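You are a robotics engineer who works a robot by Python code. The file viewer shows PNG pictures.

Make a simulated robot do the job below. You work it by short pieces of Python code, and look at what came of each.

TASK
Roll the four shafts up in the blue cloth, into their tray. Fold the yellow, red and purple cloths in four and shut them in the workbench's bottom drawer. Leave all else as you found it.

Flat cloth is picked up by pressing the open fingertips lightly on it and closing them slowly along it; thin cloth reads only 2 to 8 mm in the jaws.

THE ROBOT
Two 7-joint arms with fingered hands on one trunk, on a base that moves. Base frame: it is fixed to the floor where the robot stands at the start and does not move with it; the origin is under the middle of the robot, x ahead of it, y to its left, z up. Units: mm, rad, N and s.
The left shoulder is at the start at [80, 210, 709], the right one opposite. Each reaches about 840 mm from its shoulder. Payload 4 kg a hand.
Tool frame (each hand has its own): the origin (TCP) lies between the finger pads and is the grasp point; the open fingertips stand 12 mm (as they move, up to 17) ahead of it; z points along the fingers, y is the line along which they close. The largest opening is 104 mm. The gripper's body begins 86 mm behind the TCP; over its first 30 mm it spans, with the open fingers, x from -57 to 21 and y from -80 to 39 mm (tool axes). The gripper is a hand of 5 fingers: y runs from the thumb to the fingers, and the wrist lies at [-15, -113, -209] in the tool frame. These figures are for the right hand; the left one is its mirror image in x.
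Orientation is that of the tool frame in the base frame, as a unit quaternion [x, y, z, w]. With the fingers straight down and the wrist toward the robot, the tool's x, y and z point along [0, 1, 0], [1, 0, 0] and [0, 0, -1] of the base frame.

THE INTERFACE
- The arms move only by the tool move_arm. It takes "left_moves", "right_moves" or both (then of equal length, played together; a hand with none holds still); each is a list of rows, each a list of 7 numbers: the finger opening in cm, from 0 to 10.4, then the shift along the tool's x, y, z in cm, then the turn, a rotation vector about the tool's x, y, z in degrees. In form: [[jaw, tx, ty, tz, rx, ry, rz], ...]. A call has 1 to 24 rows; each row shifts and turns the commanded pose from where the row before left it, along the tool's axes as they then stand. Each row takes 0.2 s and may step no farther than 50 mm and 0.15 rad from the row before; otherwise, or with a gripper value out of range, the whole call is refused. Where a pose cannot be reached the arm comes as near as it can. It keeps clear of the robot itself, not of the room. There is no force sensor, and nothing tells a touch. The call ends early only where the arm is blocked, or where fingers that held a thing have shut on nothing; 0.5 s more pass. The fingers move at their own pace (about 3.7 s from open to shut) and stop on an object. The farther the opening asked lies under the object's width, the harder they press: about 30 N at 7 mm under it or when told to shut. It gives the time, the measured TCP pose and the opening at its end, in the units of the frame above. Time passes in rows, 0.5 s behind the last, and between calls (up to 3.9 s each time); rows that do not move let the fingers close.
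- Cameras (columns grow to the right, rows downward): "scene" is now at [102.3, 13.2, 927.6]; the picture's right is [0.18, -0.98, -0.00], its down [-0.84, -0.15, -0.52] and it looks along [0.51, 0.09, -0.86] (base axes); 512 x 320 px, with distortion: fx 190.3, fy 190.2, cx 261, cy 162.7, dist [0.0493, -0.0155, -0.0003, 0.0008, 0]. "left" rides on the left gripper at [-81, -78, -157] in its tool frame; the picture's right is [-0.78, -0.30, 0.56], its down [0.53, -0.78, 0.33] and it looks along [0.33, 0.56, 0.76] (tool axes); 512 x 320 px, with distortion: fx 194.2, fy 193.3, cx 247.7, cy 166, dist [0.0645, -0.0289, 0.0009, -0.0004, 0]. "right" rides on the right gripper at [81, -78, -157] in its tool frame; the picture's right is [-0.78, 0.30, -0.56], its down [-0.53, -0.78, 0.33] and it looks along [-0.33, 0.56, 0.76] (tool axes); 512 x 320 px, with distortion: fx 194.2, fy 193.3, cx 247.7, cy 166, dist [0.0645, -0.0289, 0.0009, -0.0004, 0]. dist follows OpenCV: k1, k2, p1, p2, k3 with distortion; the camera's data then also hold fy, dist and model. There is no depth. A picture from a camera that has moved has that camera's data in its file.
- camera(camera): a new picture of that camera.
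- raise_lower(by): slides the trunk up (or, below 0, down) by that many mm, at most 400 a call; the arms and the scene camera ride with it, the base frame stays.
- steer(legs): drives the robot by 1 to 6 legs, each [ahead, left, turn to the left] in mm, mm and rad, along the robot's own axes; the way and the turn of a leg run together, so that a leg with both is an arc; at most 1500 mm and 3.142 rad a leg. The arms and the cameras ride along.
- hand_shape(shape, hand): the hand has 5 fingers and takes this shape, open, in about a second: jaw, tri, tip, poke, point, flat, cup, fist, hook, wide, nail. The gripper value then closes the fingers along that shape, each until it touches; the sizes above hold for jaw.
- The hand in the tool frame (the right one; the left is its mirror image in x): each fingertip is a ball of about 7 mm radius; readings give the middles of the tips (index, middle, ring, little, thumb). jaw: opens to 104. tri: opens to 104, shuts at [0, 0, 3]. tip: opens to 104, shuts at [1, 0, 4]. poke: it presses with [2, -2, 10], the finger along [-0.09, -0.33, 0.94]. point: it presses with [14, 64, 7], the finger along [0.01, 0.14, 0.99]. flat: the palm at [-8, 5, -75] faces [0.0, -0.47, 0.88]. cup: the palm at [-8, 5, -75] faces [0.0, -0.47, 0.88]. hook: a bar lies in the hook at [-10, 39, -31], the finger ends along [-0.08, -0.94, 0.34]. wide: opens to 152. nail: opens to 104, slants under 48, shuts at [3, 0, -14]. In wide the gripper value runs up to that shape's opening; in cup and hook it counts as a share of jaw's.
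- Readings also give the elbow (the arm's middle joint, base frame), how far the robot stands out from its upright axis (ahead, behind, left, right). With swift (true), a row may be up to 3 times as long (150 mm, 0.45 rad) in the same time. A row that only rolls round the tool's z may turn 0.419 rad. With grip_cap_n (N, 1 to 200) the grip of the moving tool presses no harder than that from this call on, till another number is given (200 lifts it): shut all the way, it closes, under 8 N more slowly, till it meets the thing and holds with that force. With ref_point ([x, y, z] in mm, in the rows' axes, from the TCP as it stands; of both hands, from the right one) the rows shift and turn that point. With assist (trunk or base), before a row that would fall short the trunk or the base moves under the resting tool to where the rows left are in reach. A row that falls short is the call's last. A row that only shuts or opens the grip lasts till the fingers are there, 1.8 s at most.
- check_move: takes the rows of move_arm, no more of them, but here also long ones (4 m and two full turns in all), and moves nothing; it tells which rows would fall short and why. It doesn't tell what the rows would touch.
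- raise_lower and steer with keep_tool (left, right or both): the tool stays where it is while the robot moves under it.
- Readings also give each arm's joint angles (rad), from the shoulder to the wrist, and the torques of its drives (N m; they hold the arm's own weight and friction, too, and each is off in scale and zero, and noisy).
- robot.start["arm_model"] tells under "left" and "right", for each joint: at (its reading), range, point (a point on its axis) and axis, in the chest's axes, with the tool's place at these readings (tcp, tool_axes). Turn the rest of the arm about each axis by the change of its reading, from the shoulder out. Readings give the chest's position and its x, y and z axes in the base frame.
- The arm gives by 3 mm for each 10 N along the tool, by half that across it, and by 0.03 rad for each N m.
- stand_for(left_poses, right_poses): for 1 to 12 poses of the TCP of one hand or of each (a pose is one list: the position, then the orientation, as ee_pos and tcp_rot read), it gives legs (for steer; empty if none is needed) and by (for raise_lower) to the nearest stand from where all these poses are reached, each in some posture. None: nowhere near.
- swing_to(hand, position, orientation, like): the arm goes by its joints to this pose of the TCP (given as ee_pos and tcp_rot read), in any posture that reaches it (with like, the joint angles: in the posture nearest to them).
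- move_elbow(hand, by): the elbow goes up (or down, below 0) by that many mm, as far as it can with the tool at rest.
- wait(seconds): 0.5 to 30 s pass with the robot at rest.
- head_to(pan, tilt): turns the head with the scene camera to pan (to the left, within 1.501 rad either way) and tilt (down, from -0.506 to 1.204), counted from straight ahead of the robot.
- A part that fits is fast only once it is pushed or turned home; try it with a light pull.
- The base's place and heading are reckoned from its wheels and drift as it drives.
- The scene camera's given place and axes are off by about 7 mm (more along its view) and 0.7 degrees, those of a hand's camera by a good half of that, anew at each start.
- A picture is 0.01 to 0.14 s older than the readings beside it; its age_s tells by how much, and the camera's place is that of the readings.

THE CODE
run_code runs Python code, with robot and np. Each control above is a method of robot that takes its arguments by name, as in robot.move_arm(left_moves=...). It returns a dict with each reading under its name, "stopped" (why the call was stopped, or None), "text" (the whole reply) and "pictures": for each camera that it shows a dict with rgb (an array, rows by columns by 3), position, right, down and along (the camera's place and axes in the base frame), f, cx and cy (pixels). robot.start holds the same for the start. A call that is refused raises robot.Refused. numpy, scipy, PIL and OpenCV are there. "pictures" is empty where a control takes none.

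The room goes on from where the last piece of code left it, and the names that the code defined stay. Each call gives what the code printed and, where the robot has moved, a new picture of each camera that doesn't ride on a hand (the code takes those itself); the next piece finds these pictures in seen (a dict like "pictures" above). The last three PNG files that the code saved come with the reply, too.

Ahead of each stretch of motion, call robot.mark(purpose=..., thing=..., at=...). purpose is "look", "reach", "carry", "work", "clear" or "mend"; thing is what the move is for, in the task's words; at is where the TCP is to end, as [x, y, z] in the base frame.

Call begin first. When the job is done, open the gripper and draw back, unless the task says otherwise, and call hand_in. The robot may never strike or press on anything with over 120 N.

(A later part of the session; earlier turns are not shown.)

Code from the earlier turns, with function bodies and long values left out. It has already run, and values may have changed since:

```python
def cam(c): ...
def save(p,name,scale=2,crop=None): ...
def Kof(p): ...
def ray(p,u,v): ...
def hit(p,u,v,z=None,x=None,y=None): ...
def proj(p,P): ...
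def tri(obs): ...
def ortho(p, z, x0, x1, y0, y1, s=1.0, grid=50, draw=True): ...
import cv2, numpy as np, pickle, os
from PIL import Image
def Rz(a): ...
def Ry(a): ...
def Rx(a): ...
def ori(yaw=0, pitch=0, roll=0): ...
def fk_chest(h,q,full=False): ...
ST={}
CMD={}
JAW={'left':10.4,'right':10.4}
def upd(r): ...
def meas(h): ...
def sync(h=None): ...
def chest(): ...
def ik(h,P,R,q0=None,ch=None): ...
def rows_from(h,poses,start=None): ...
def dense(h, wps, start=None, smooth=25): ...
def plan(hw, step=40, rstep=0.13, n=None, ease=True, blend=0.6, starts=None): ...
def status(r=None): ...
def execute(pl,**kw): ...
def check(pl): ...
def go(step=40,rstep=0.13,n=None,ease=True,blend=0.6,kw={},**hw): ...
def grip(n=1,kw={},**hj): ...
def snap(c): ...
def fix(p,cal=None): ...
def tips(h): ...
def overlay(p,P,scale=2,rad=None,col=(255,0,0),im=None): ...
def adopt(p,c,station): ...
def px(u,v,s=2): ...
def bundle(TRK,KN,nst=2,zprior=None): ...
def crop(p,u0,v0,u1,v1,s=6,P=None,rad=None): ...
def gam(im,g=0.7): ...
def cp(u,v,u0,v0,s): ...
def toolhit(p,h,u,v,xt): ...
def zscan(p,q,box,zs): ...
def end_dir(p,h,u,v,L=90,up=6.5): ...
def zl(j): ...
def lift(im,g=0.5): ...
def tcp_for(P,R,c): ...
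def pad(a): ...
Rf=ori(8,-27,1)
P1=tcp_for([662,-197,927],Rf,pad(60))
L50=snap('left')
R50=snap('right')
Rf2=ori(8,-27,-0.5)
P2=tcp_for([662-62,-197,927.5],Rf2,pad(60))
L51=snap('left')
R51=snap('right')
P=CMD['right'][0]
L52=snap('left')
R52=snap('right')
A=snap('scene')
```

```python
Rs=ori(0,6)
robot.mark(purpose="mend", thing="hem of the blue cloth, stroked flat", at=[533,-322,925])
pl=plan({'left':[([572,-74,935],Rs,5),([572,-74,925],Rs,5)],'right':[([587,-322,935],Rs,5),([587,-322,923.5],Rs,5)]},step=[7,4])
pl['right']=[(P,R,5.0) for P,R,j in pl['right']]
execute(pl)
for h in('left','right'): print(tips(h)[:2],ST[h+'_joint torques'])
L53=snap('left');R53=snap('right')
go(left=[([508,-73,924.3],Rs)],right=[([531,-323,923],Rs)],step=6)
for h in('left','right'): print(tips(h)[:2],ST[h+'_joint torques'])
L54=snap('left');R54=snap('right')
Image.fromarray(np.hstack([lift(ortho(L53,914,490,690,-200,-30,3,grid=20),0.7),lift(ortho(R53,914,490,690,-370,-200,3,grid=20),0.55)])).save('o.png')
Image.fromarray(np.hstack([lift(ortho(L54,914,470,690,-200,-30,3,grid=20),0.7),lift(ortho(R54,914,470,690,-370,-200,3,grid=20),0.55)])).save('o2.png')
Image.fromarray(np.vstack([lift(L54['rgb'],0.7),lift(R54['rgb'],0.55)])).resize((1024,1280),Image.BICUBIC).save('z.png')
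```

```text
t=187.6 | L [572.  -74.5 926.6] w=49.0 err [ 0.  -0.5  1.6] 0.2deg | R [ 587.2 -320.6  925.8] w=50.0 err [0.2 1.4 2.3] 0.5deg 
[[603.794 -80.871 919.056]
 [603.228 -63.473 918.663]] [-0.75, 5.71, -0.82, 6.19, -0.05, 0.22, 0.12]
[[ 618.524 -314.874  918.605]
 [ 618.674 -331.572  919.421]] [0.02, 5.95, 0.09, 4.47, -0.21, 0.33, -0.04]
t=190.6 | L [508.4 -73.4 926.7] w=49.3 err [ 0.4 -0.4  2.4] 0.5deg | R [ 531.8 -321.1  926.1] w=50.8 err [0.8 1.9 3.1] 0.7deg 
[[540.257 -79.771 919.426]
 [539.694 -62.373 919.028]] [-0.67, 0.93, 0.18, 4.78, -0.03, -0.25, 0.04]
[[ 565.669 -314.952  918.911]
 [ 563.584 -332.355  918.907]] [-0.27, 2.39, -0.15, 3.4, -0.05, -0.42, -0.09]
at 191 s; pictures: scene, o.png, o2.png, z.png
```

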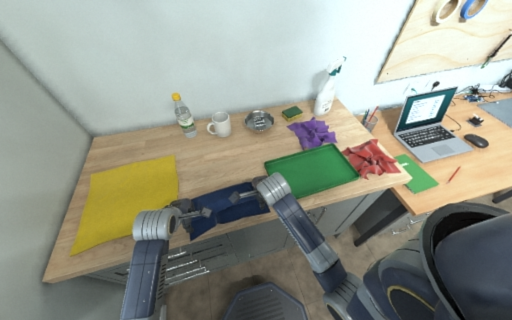

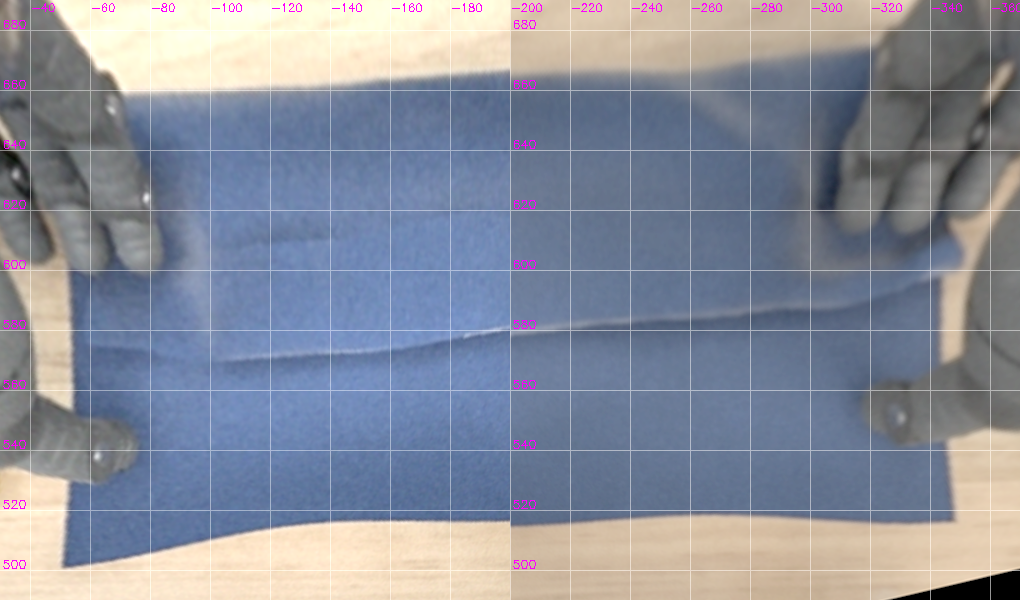

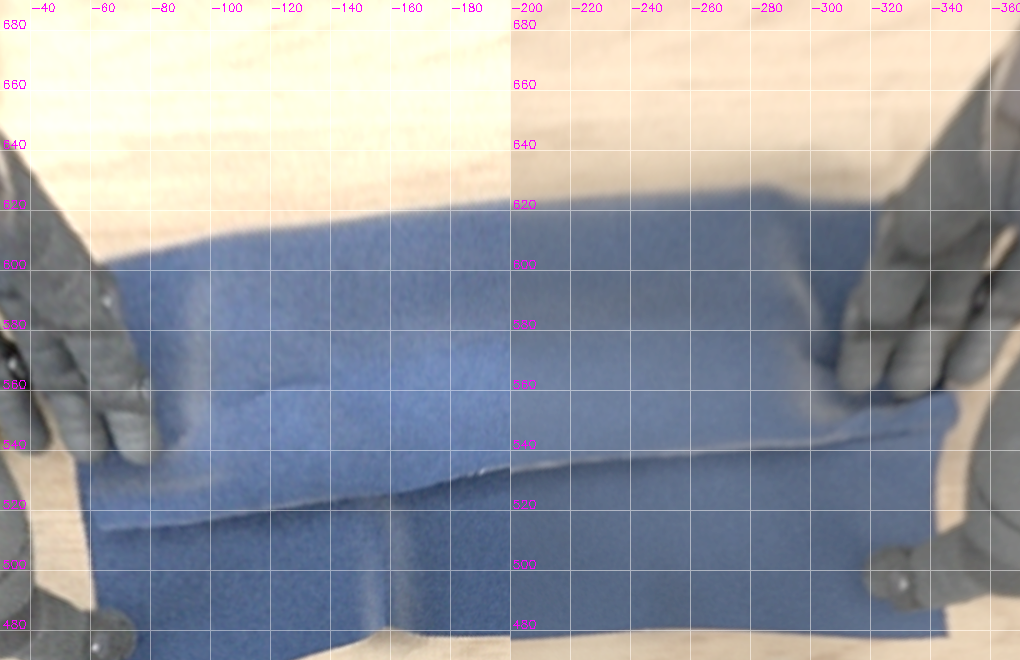

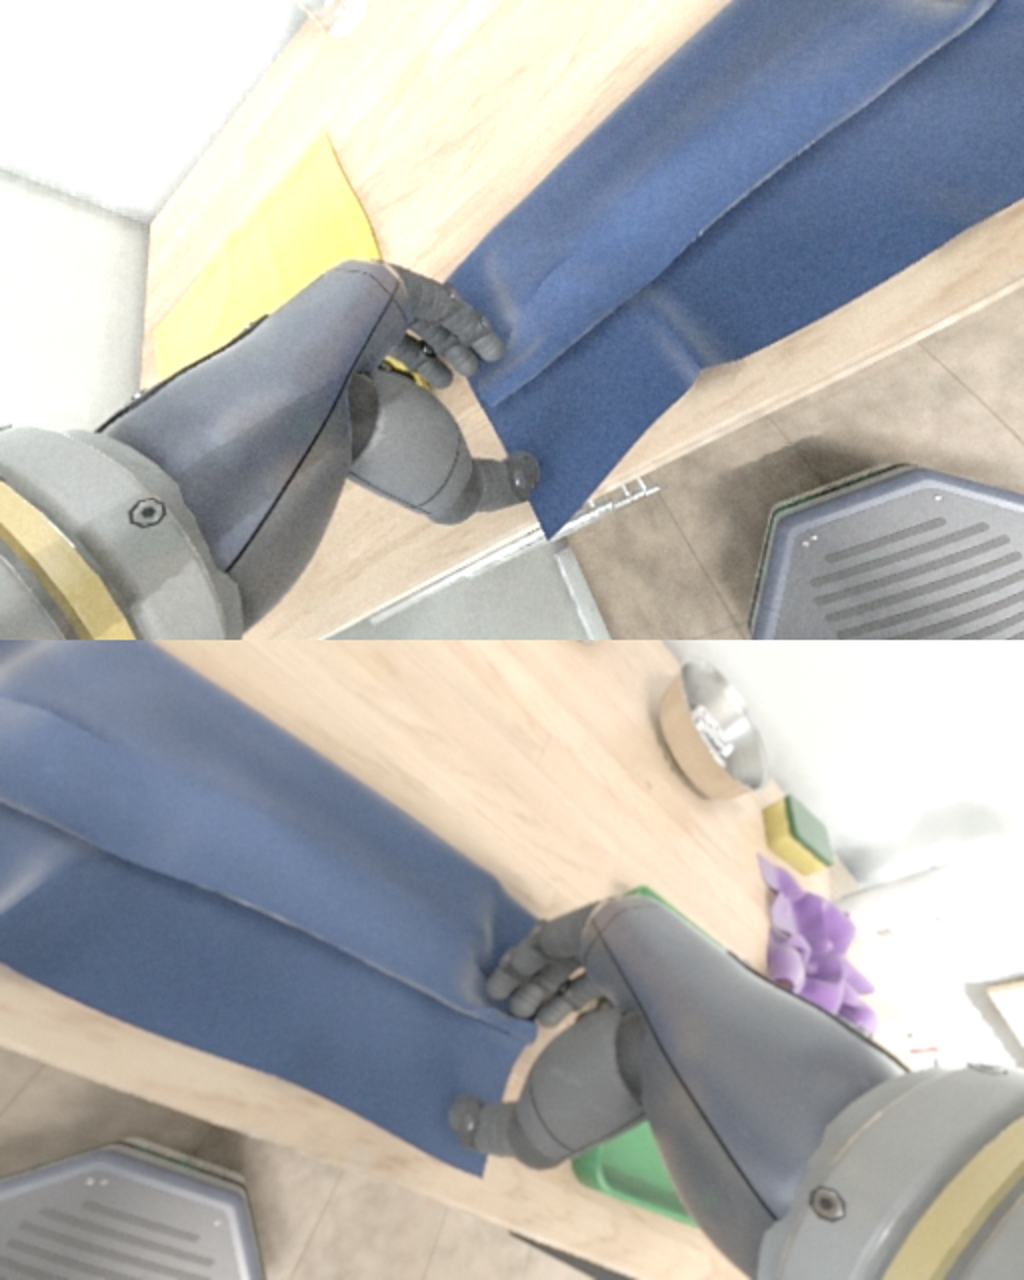

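```python
go(left=[([508,-73,926.2],Rs),([478,-72,926.2],Rs)],right=[([531,-323,925.6],Rs),([503,-324,925.6],Rs)],step=[1.5,5],blend=0.2)
for h in('left','right'): print(tips(h)[:2],ST[h+'_joint torques'])
L55=snap('left');R55=snap('right')
Image.fromarray(np.hstack([lift(ortho(L55,914,440,660,-200,-30,3,grid=20),0.7),lift(ortho(R55,914,440,660,-370,-200,3,grid=20),0.55)])).save('o2.png')
Image.fromarray(np.vstack([lift(L55['rgb'],0.7),lift(R55['rgb'],0.55)])).resize((1024,1280),Image.BICUBIC).save('z.png')
```

```text
t=192.9 | L [477.6 -71.7 926.8] w=49.3 err [-0.4  0.3  0.6] 0.2deg | R [ 502.4 -322.9  926.1] w=50.8 err [-0.6  1.1  0.5] 0.4deg 
[[509.38  -78.009 919.146]
 [508.791 -60.611 918.804]] [-0.6, 1.69, 1.11, 7.23, -0.26, 0.2, 0.01]
[[ 534.076 -316.535  918.456]
 [ 535.323 -333.627  919.411]] [0.12, 4.04, 0.12, 4.81, -0.18, 0.12, -0.03]
at 193 s; pictures: scene, o2.png, z.png
```

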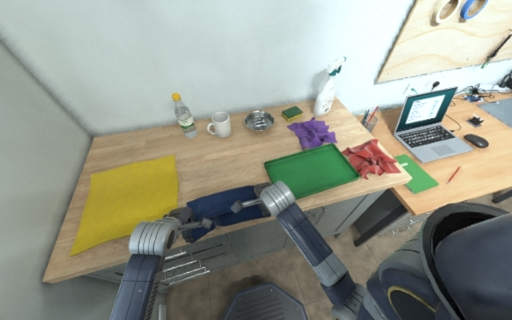

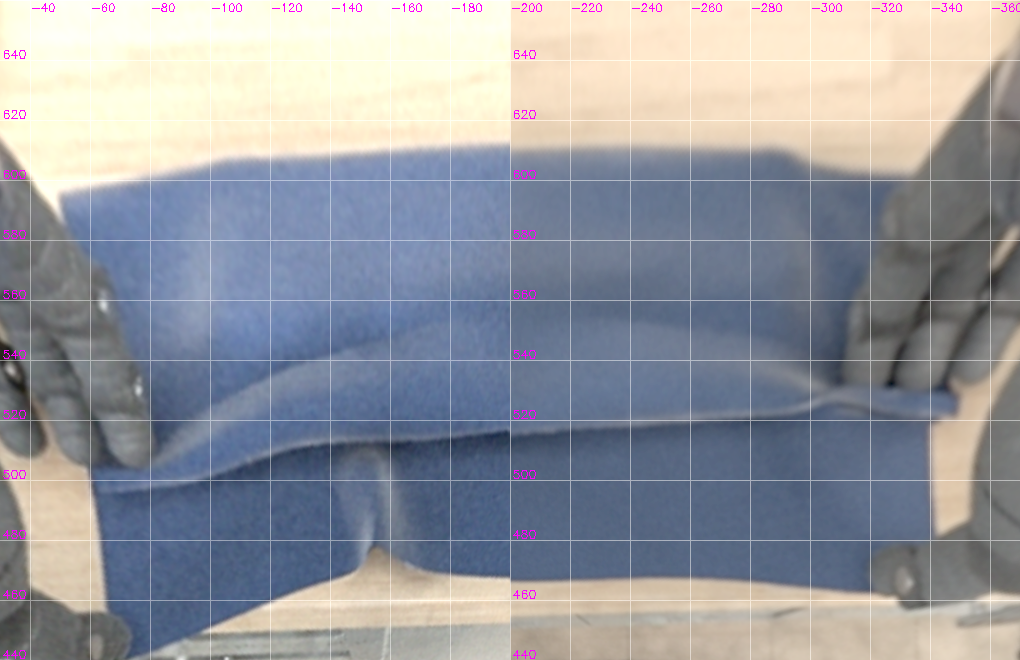

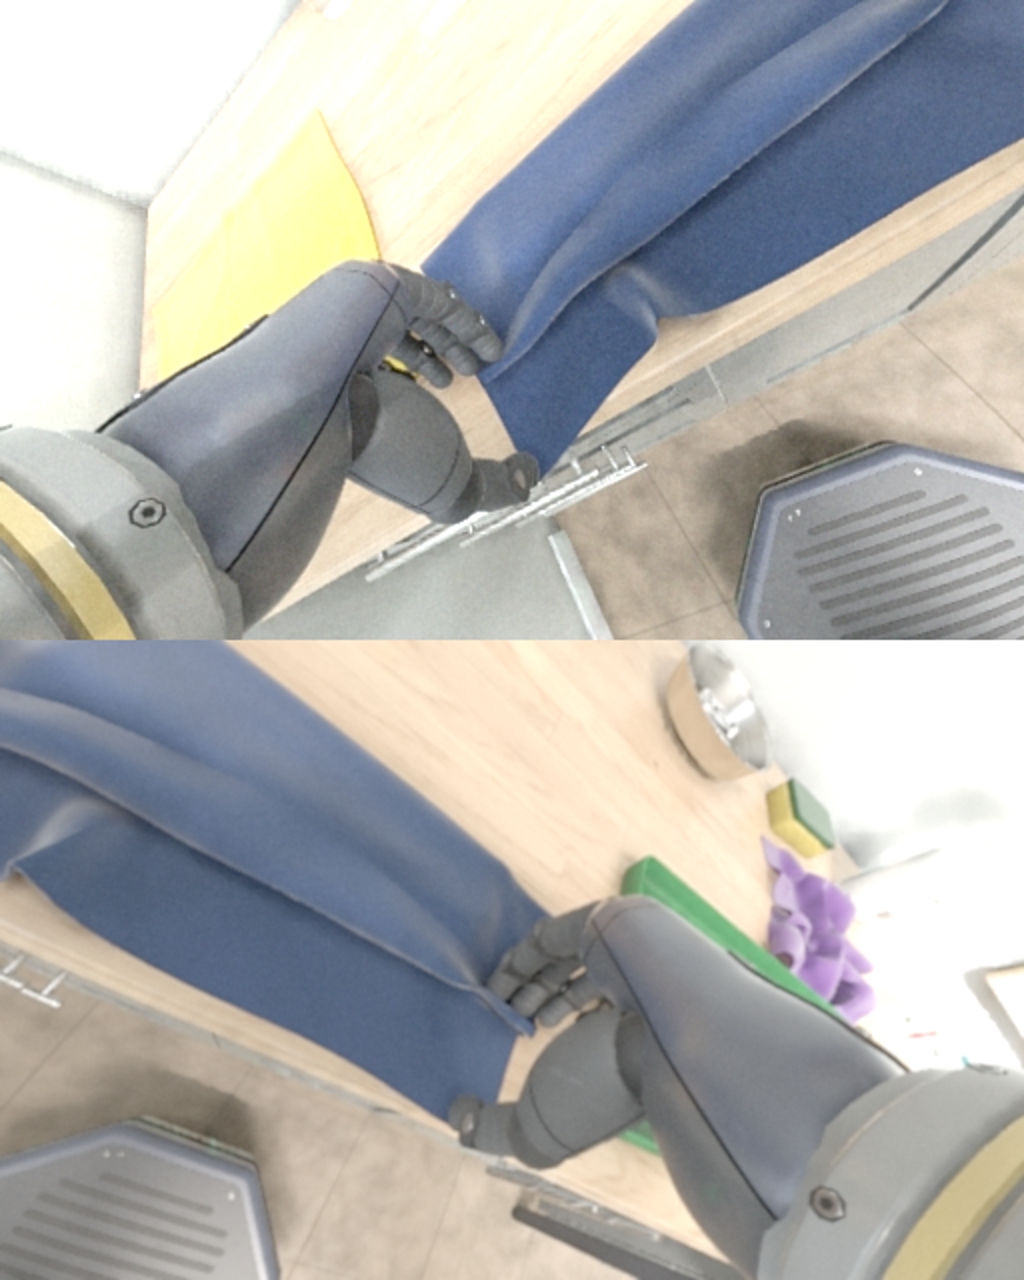

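```python
go(left=[([452,-66,926.2],Rs)],right=[([474,-330,925.6],Rs)],step=5)
for h in('left','right'): print(tips(h)[:2],ST[h+'_joint torques'])
L56=snap('left');R56=snap('right')
Image.fromarray(np.hstack([lift(ortho(L56,914,420,640,-200,-30,3,grid=20),0.7),lift(ortho(R56,914,420,640,-370,-200,3,grid=20),0.55)])).save('o2.png')
Image.fromarray(np.vstack([lift(L56['rgb'],0.7),lift(R56['rgb'],0.55)])).resize((1024,1280),Image.BICUBIC).save('z.png')
```

```text
t=194.6 | L [451.6 -65.8 926.4] w=49.3 err [-0.4  0.2  0.2] 0.1deg | R [ 473.4 -328.6  927. ] w=50.0 err [-0.6  1.4  1.4] 0.4deg 
[[483.373 -72.208 918.8  ]
 [482.832 -54.809 918.431]] [-0.32, -0.22, 1.34, 7.17, -0.34, 0.17, 0.04]
[[ 505.079 -322.181  919.412]
 [ 505.074 -339.281  919.666]] [-0.1, 1.5, 0.07, 4.6, -0.3, 0.05, -0.04]
at 195 s; pictures: scene, o2.png, z.png
```

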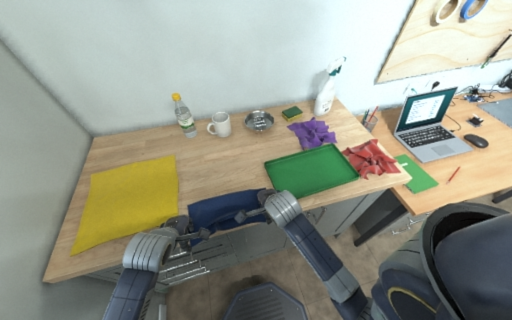

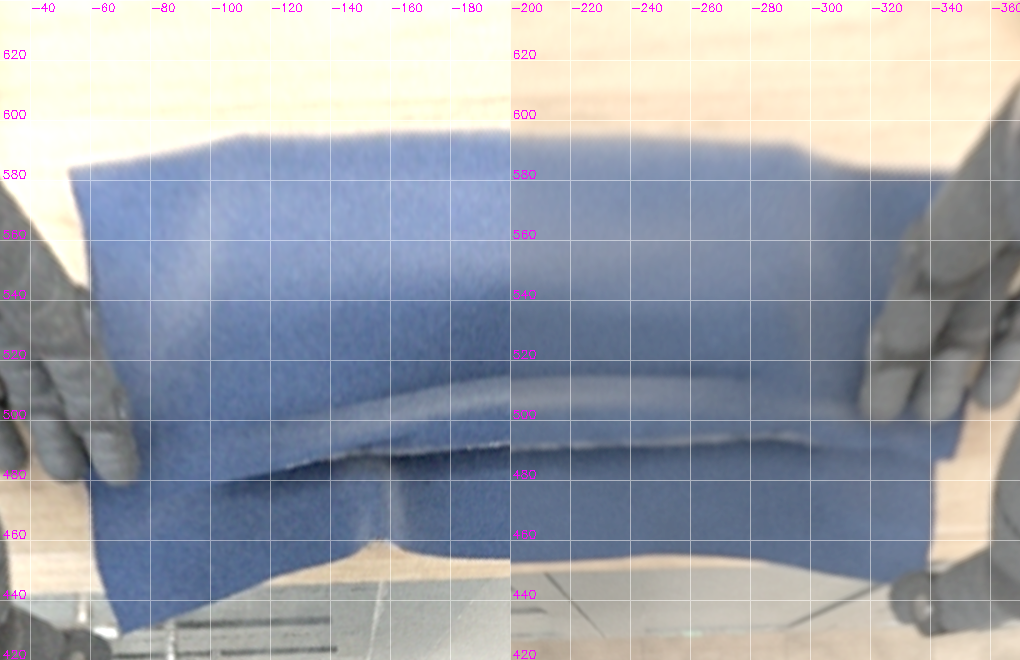

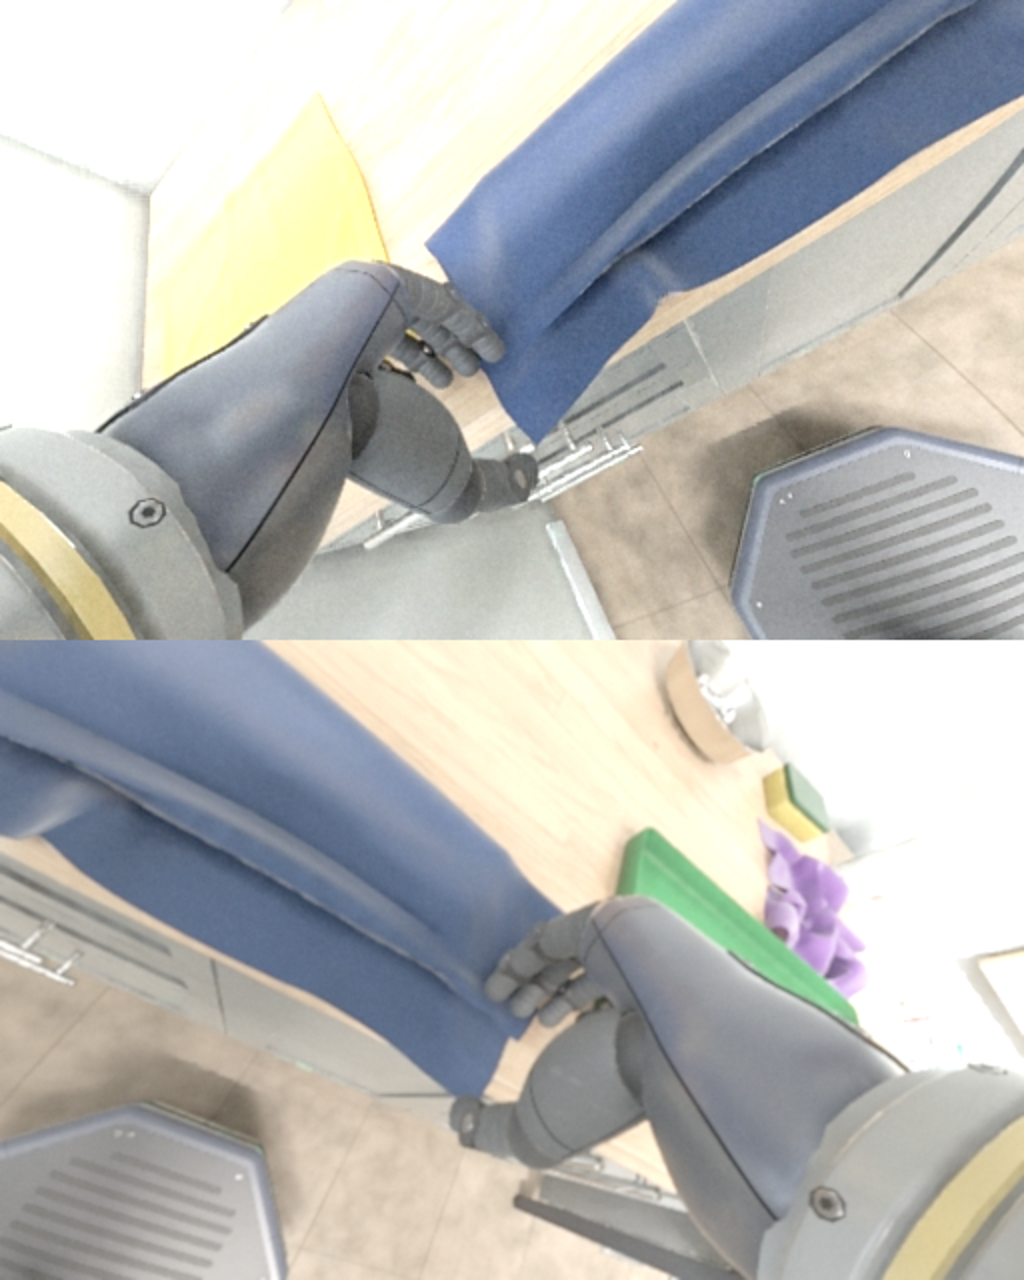

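```python
robot.mark(purpose="work", thing="slide the blue cloth's near corners over the bench edge", at=[450,-330,925])
go(left=[([436,-64,925.3],Rs)],right=[([449,-331,924.6],Rs)],step=6)
robot.mark(purpose="reach", thing="bundle in the blue cloth, to roll it", at=[500,-215,960])
go(left=[([436,-64,945],Rs),([470,40,985],ori(-25,-15),4.5)],right=[([449,-331,945],Rs),([500,-270,985],ori(5,-15),5)],step=[10,30])
L57=snap('left');R57=snap('right');A=snap('scene')
Image.fromarray(lift(ortho(A,914,400,640,-380,-20,3,grid=20),0.6)).save('o.png')
Image.fromarray(np.vstack([lift(L57['rgb'],0.7),lift(R57['rgb'],0.55)])).resize((1024,1280),Image.BICUBIC).save('z.png')
Image.fromarray(lift(ortho(R57,914,400,640,-380,-20,3,grid=20),0.6)).save('o2.png')
```

```text
t=196.9 | L [435.9 -64.4 926.6] w=49.3 err [-0.1 -0.4  1.3] 0.3deg | R [ 448.7 -329.5  926.5] w=50.0 err [-0.3  1.5  1.9] 0.6deg 
t=200.0 | L [468.4  39.8 985. ] w=45.4 err [-1.6 -0.2  0. ] 0.1deg | R [ 497.9 -268.6  984.8] w=50.4 err [-2.1  1.4 -0.2] 0.1deg
at 200 s; pictures: scene, o.png, z.png, o2.png
```

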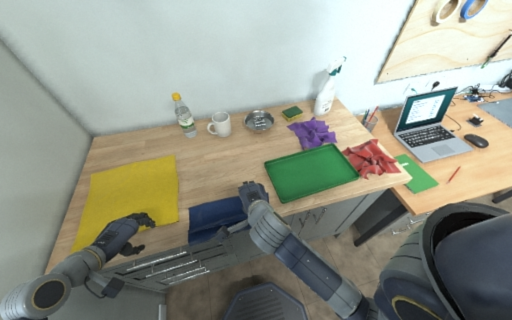

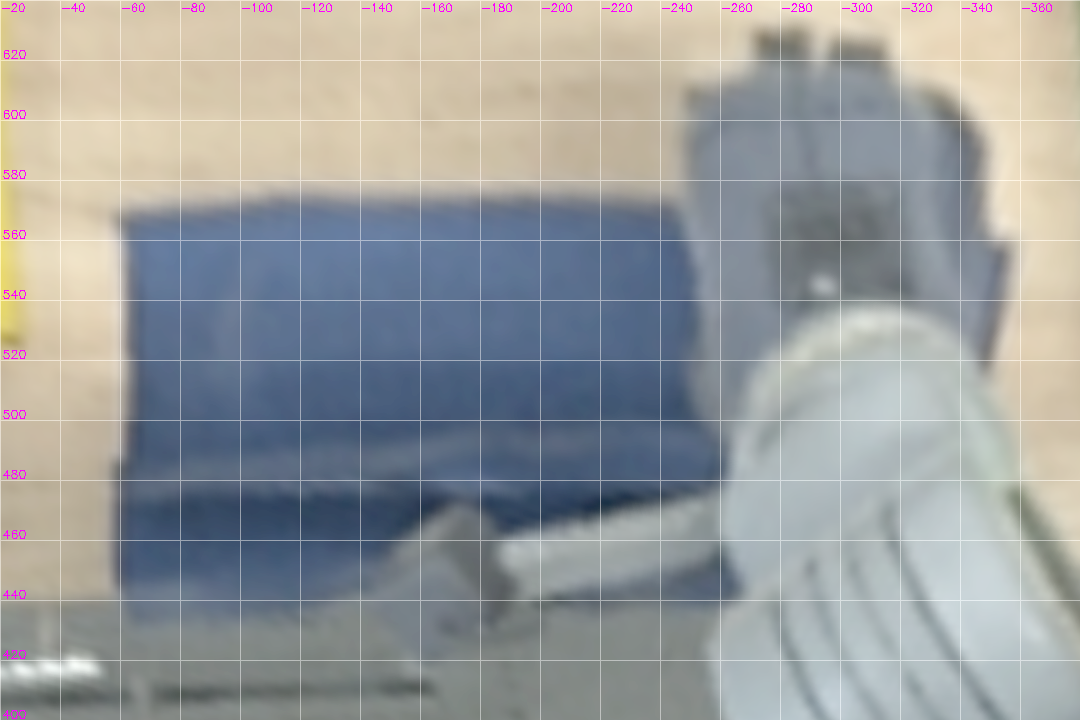

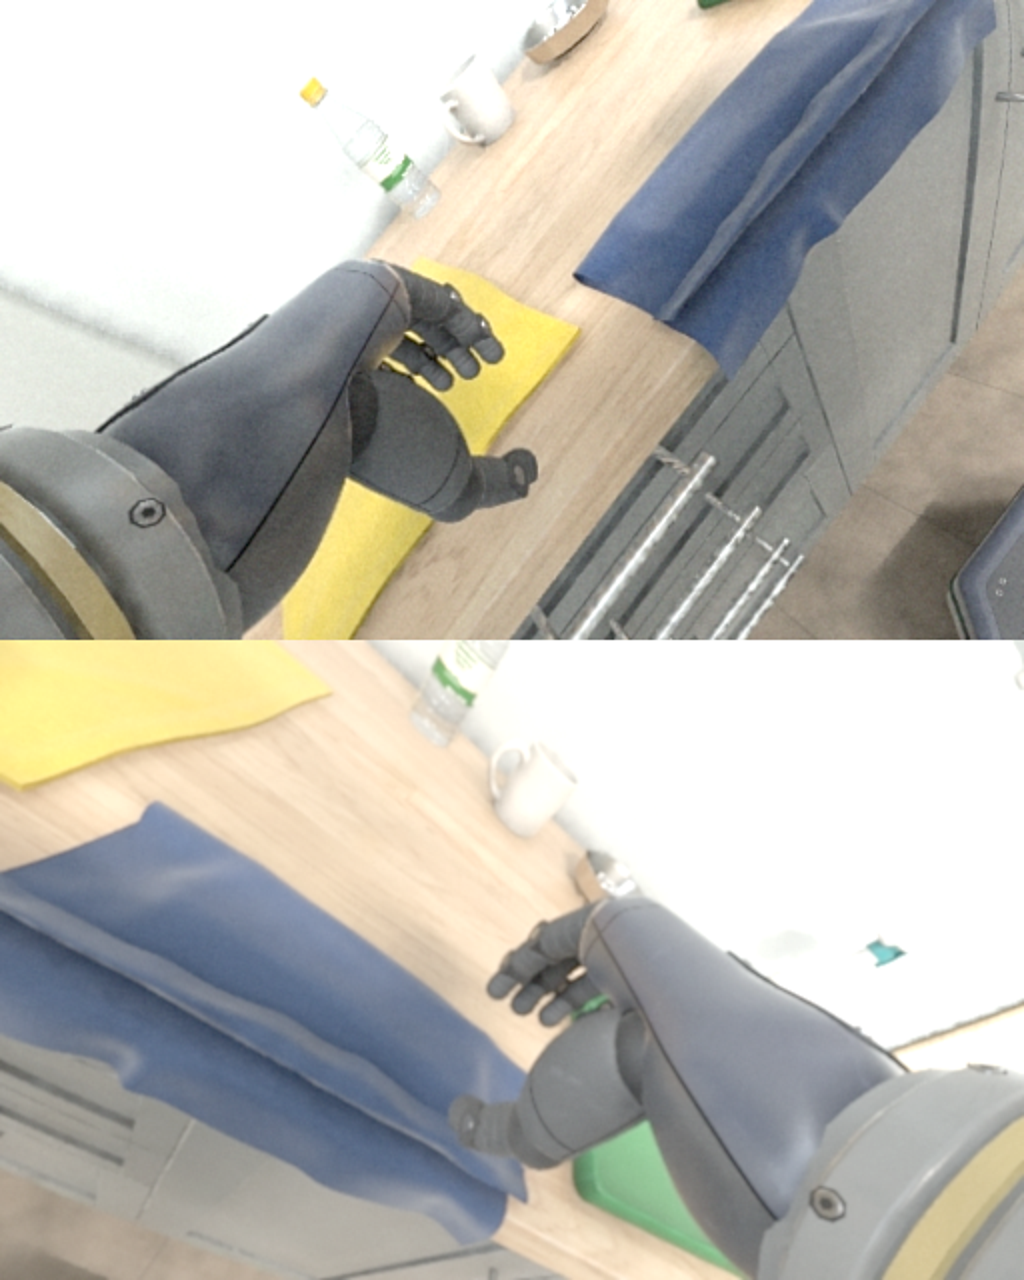

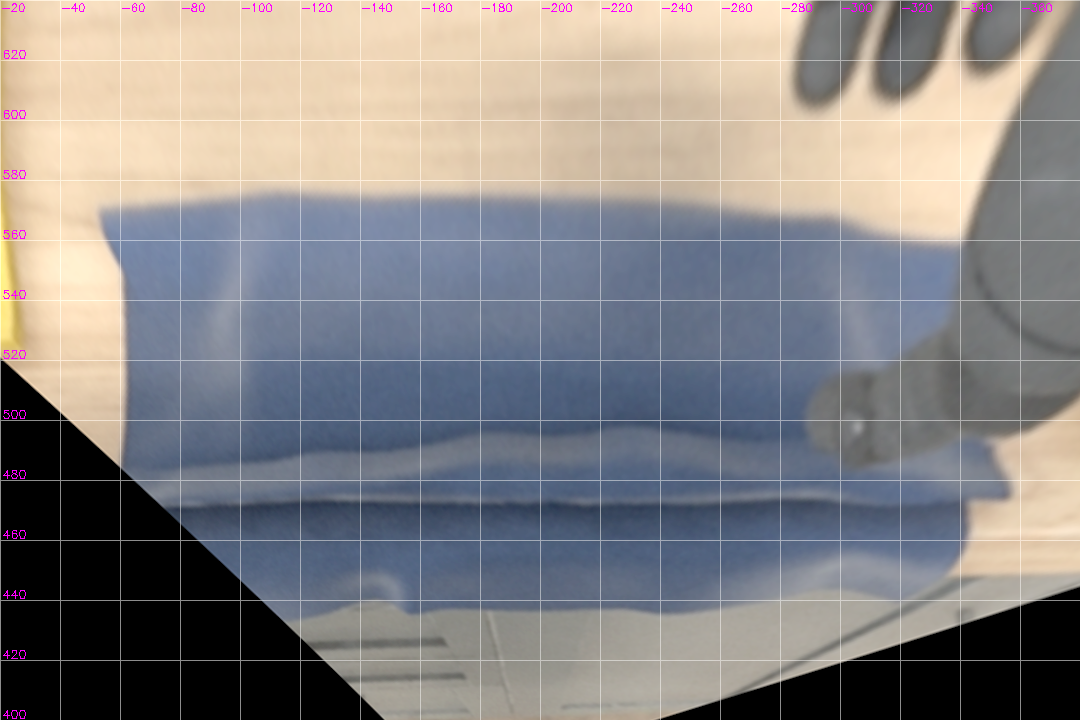

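```python
robot.mark(purpose="reach", thing="bundle in the blue cloth, to roll it", at=[475,-195,880])
r=upd(robot.steer(legs=[[-110,35,0]],keep_tool='both'));sync();status(r);print(ST['robot x, y, heading'])
upd(robot.hand_shape(shape='flat',hand='right'));JAW['right']=10.4
Rf=ori(8,-27,0)
Pa=tcp_for([503,-197,927.5],Rf,pad(60));Pb=tcp_for([603,-197,926.5],Rf,pad(60))
pl=plan({'right':[(Pa+[5,-10,45],Rf),(Pa+[0,0,10],Rf),(Pa,Rf)]},step=[35,20,5]);check(pl);execute(pl)
print(ST['right_joint torques'],tips('right'))
L58=snap('left');R58=snap('right');A=snap('scene')
Image.fromarray(lift(ortho(A,914,400,640,-380,-20,3,grid=20),0.6)).save('o.png')
Image.fromarray(np.vstack([lift(L58['rgb'],0.7),lift(R58['rgb'],0.55)])).resize((1024,1280),Image.BICUBIC).save('z.png')
```

```text
t=203.1 | L [464.6  39.9 984. ] w=45.4 err [0. 0. 0.] 0.0deg | R [ 494.8 -269.6  984.6] w=50.4 err [0. 0. 0.] 0.0deg 
[-12.9, -198.8, -0.0]
8 rows; every row is in reach
right fingertips at the last pose, as now bent (base frame): [[543.0, -171.0, 923.0], [557.0, -192.0, 923.0], [549.0, -215.0, 919.0], [528.0, -240.0, 924.0], [491.0, -144.0, 926.0]]
t=206.1 | L [463.9  40.  984.2] w=45.4 err [-0.7  0.1  0.2] 0.1deg | R [ 471.5 -192.8  862.5] w=0.0 err [-0.4  0.5  2.2] 0.5deg 
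[-0.31, 3.38, -0.12, 4.7, -0.25, 0.19, 0.03] [[ 542.67  -169.962  929.938]
 [ 558.182 -191.347  929.609]
 [ 550.105 -213.141  929.874]
 [ 529.864 -239.746  929.07 ]
 [ 493.088 -148.501  928.782]]
at 206 s; pictures: scene, o.png, z.png
```

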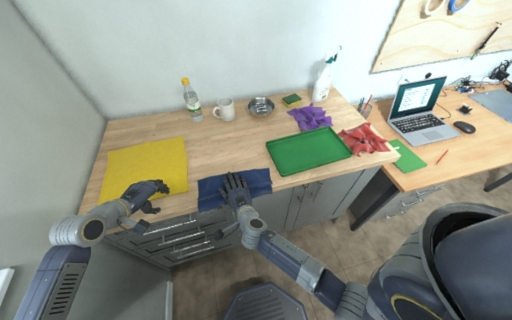

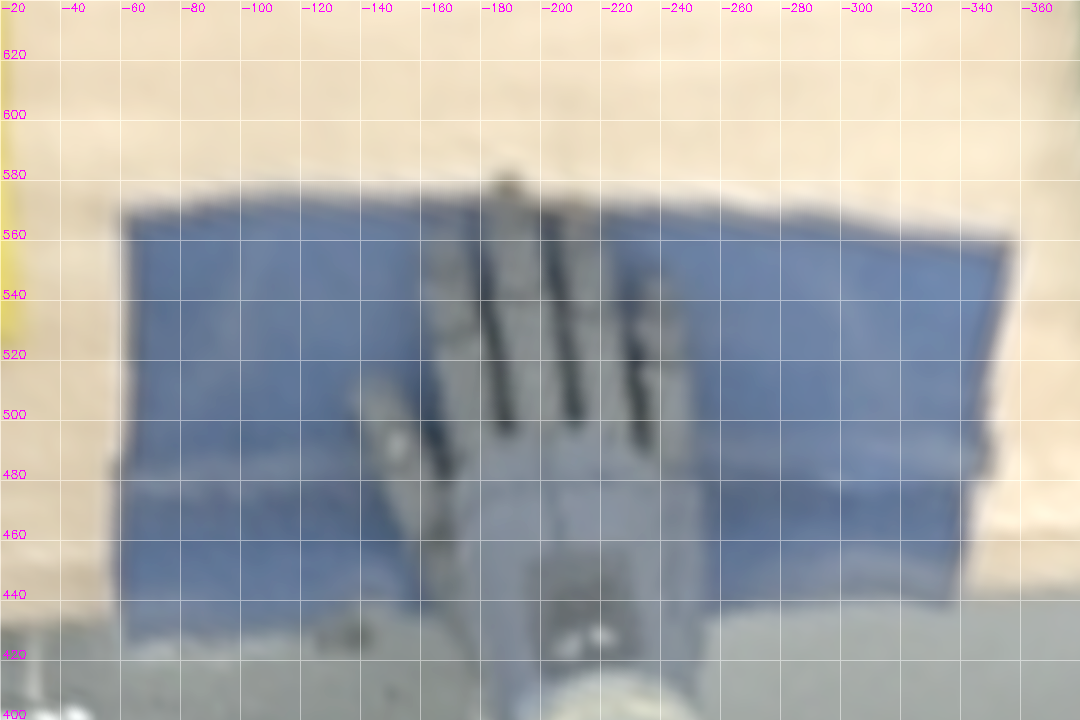

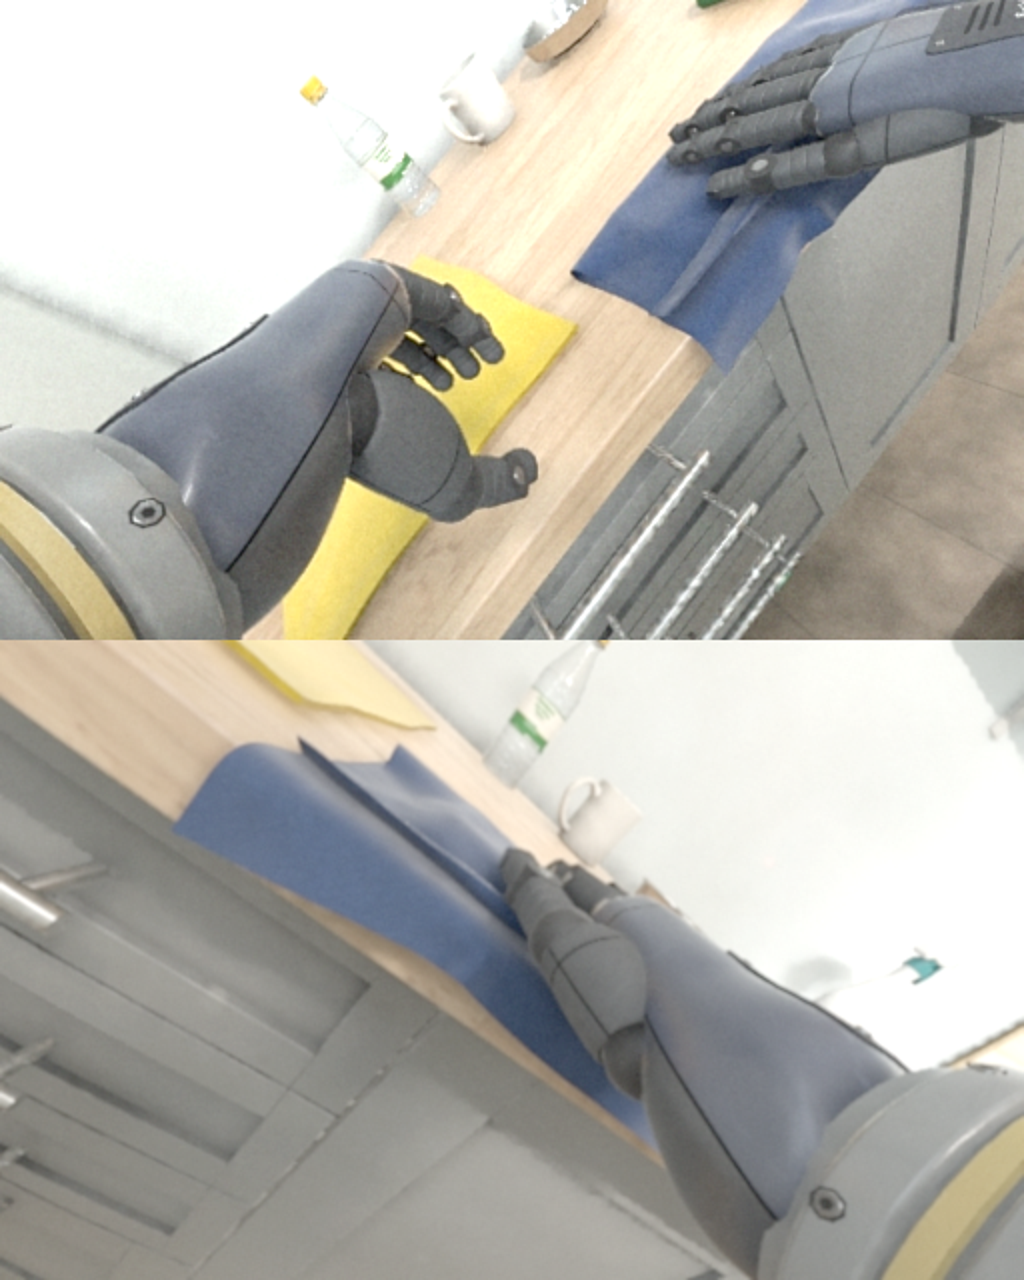

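```python
robot.mark(purpose="work", thing="roll the shafts back in the blue cloth", at=list(Pb))
go(right=[(Pb,Rf)],step=9)
print(ST['right_joint torques'],tips('right'))
L59=snap('left');R59=snap('right');A=snap('scene')
Image.fromarray(lift(ortho(A,914,420,680,-380,-20,3,grid=20),0.6)).save('o.png')
Image.fromarray(np.vstack([lift(L59['rgb'],0.7),lift(R59['rgb'],0.55)])).resize((1024,1280),Image.BICUBIC).save('z.png')
```

```text
t=209.2 | L [463.7  40.1 984.4] w=45.4 err [-0.9  0.2  0.4] 0.1deg | R [ 571.1 -192.6  863. ] w=96.1 err [-0.8  0.7  3.7] 0.8deg 
[0.39, 6.71, 0.43, 3.98, -0.42, -0.13, -0.11] [[ 642.232 -170.872  929.73 ]
 [ 656.409 -191.4    928.872]
 [ 649.23  -214.528  930.062]
 [ 628.964 -240.682  929.195]
 [ 594.012 -149.258  931.552]]
at 209 s; pictures: scene, o.png, z.png
```

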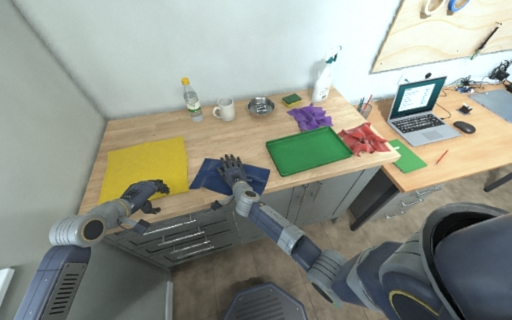

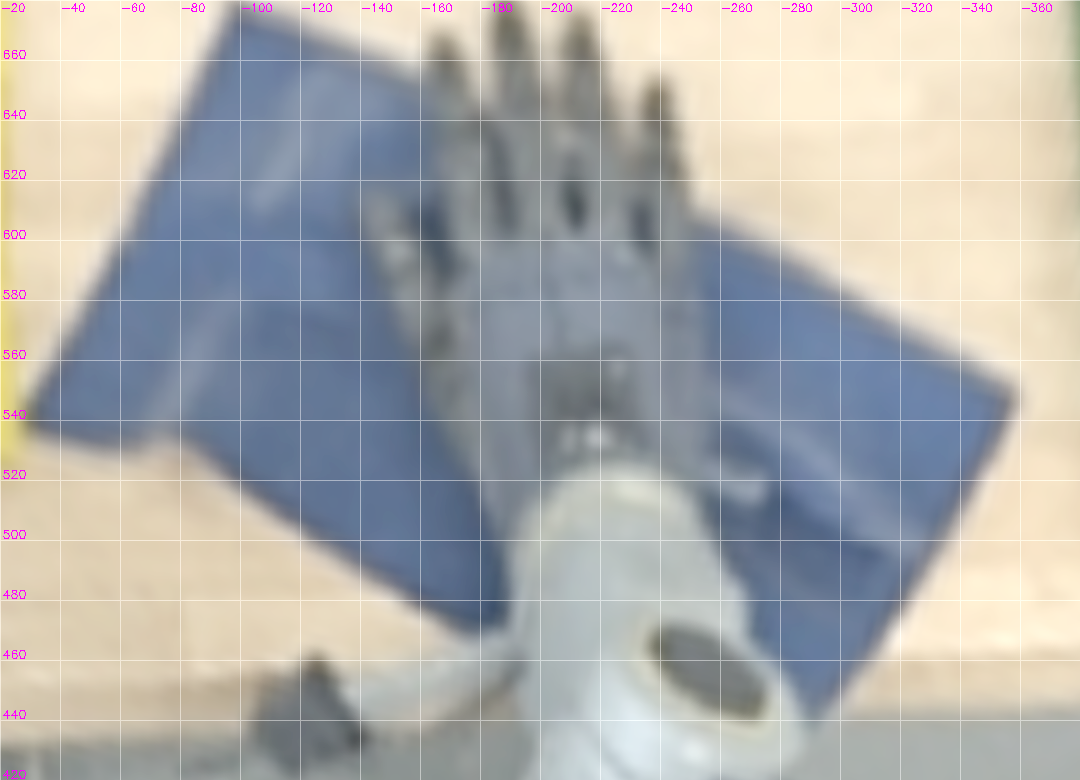

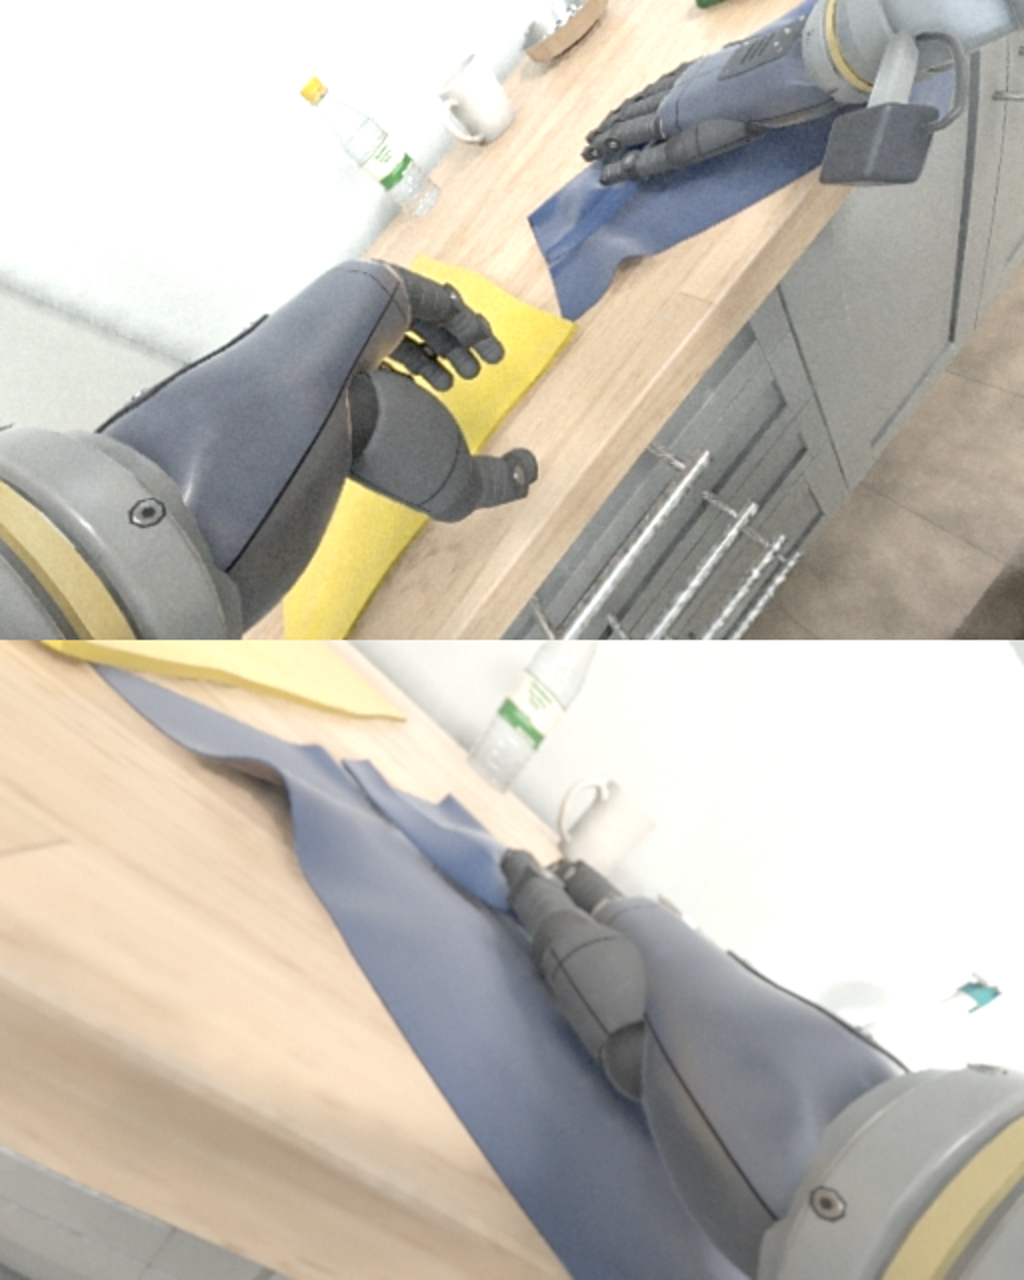

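```python
robot.mark(purpose="clear", thing="bundle in the blue cloth", at=[530,-330,960])
P=CMD['right'][0]
go(right=[(P+[0,0,25],Rf),([545,-330,975],ori(0,-10))],step=[12,35])
upd(robot.hand_shape(shape='jaw',hand='right'));JAW['right']=10.4
L60=snap('left');R60=snap('right');A=snap('scene')
Image.fromarray(lift(ortho(A,914,400,700,-380,0,2.7,grid=20),0.6)).save('o.png')
Image.fromarray(lift(ortho(R60,914,400,700,-380,0,2.7,grid=20),0.6)).save('o2.png')
Image.fromarray(np.vstack([lift(L60['rgb'],0.7),lift(R60['rgb'],0.55)])).resize((1024,1280),Image.BICUBIC).save('z.png')
```

```text
t=211.3 | L [464.1  39.8 984.3] w=45.4 err [-0.5 -0.1  0.3] 0.0deg | R [ 544.5 -330.7  976. ] w=96.1 err [-0.5 -0.7  1. ] 0.3deg
at 212 s; pictures: scene, o.png, o2.png, z.png
```

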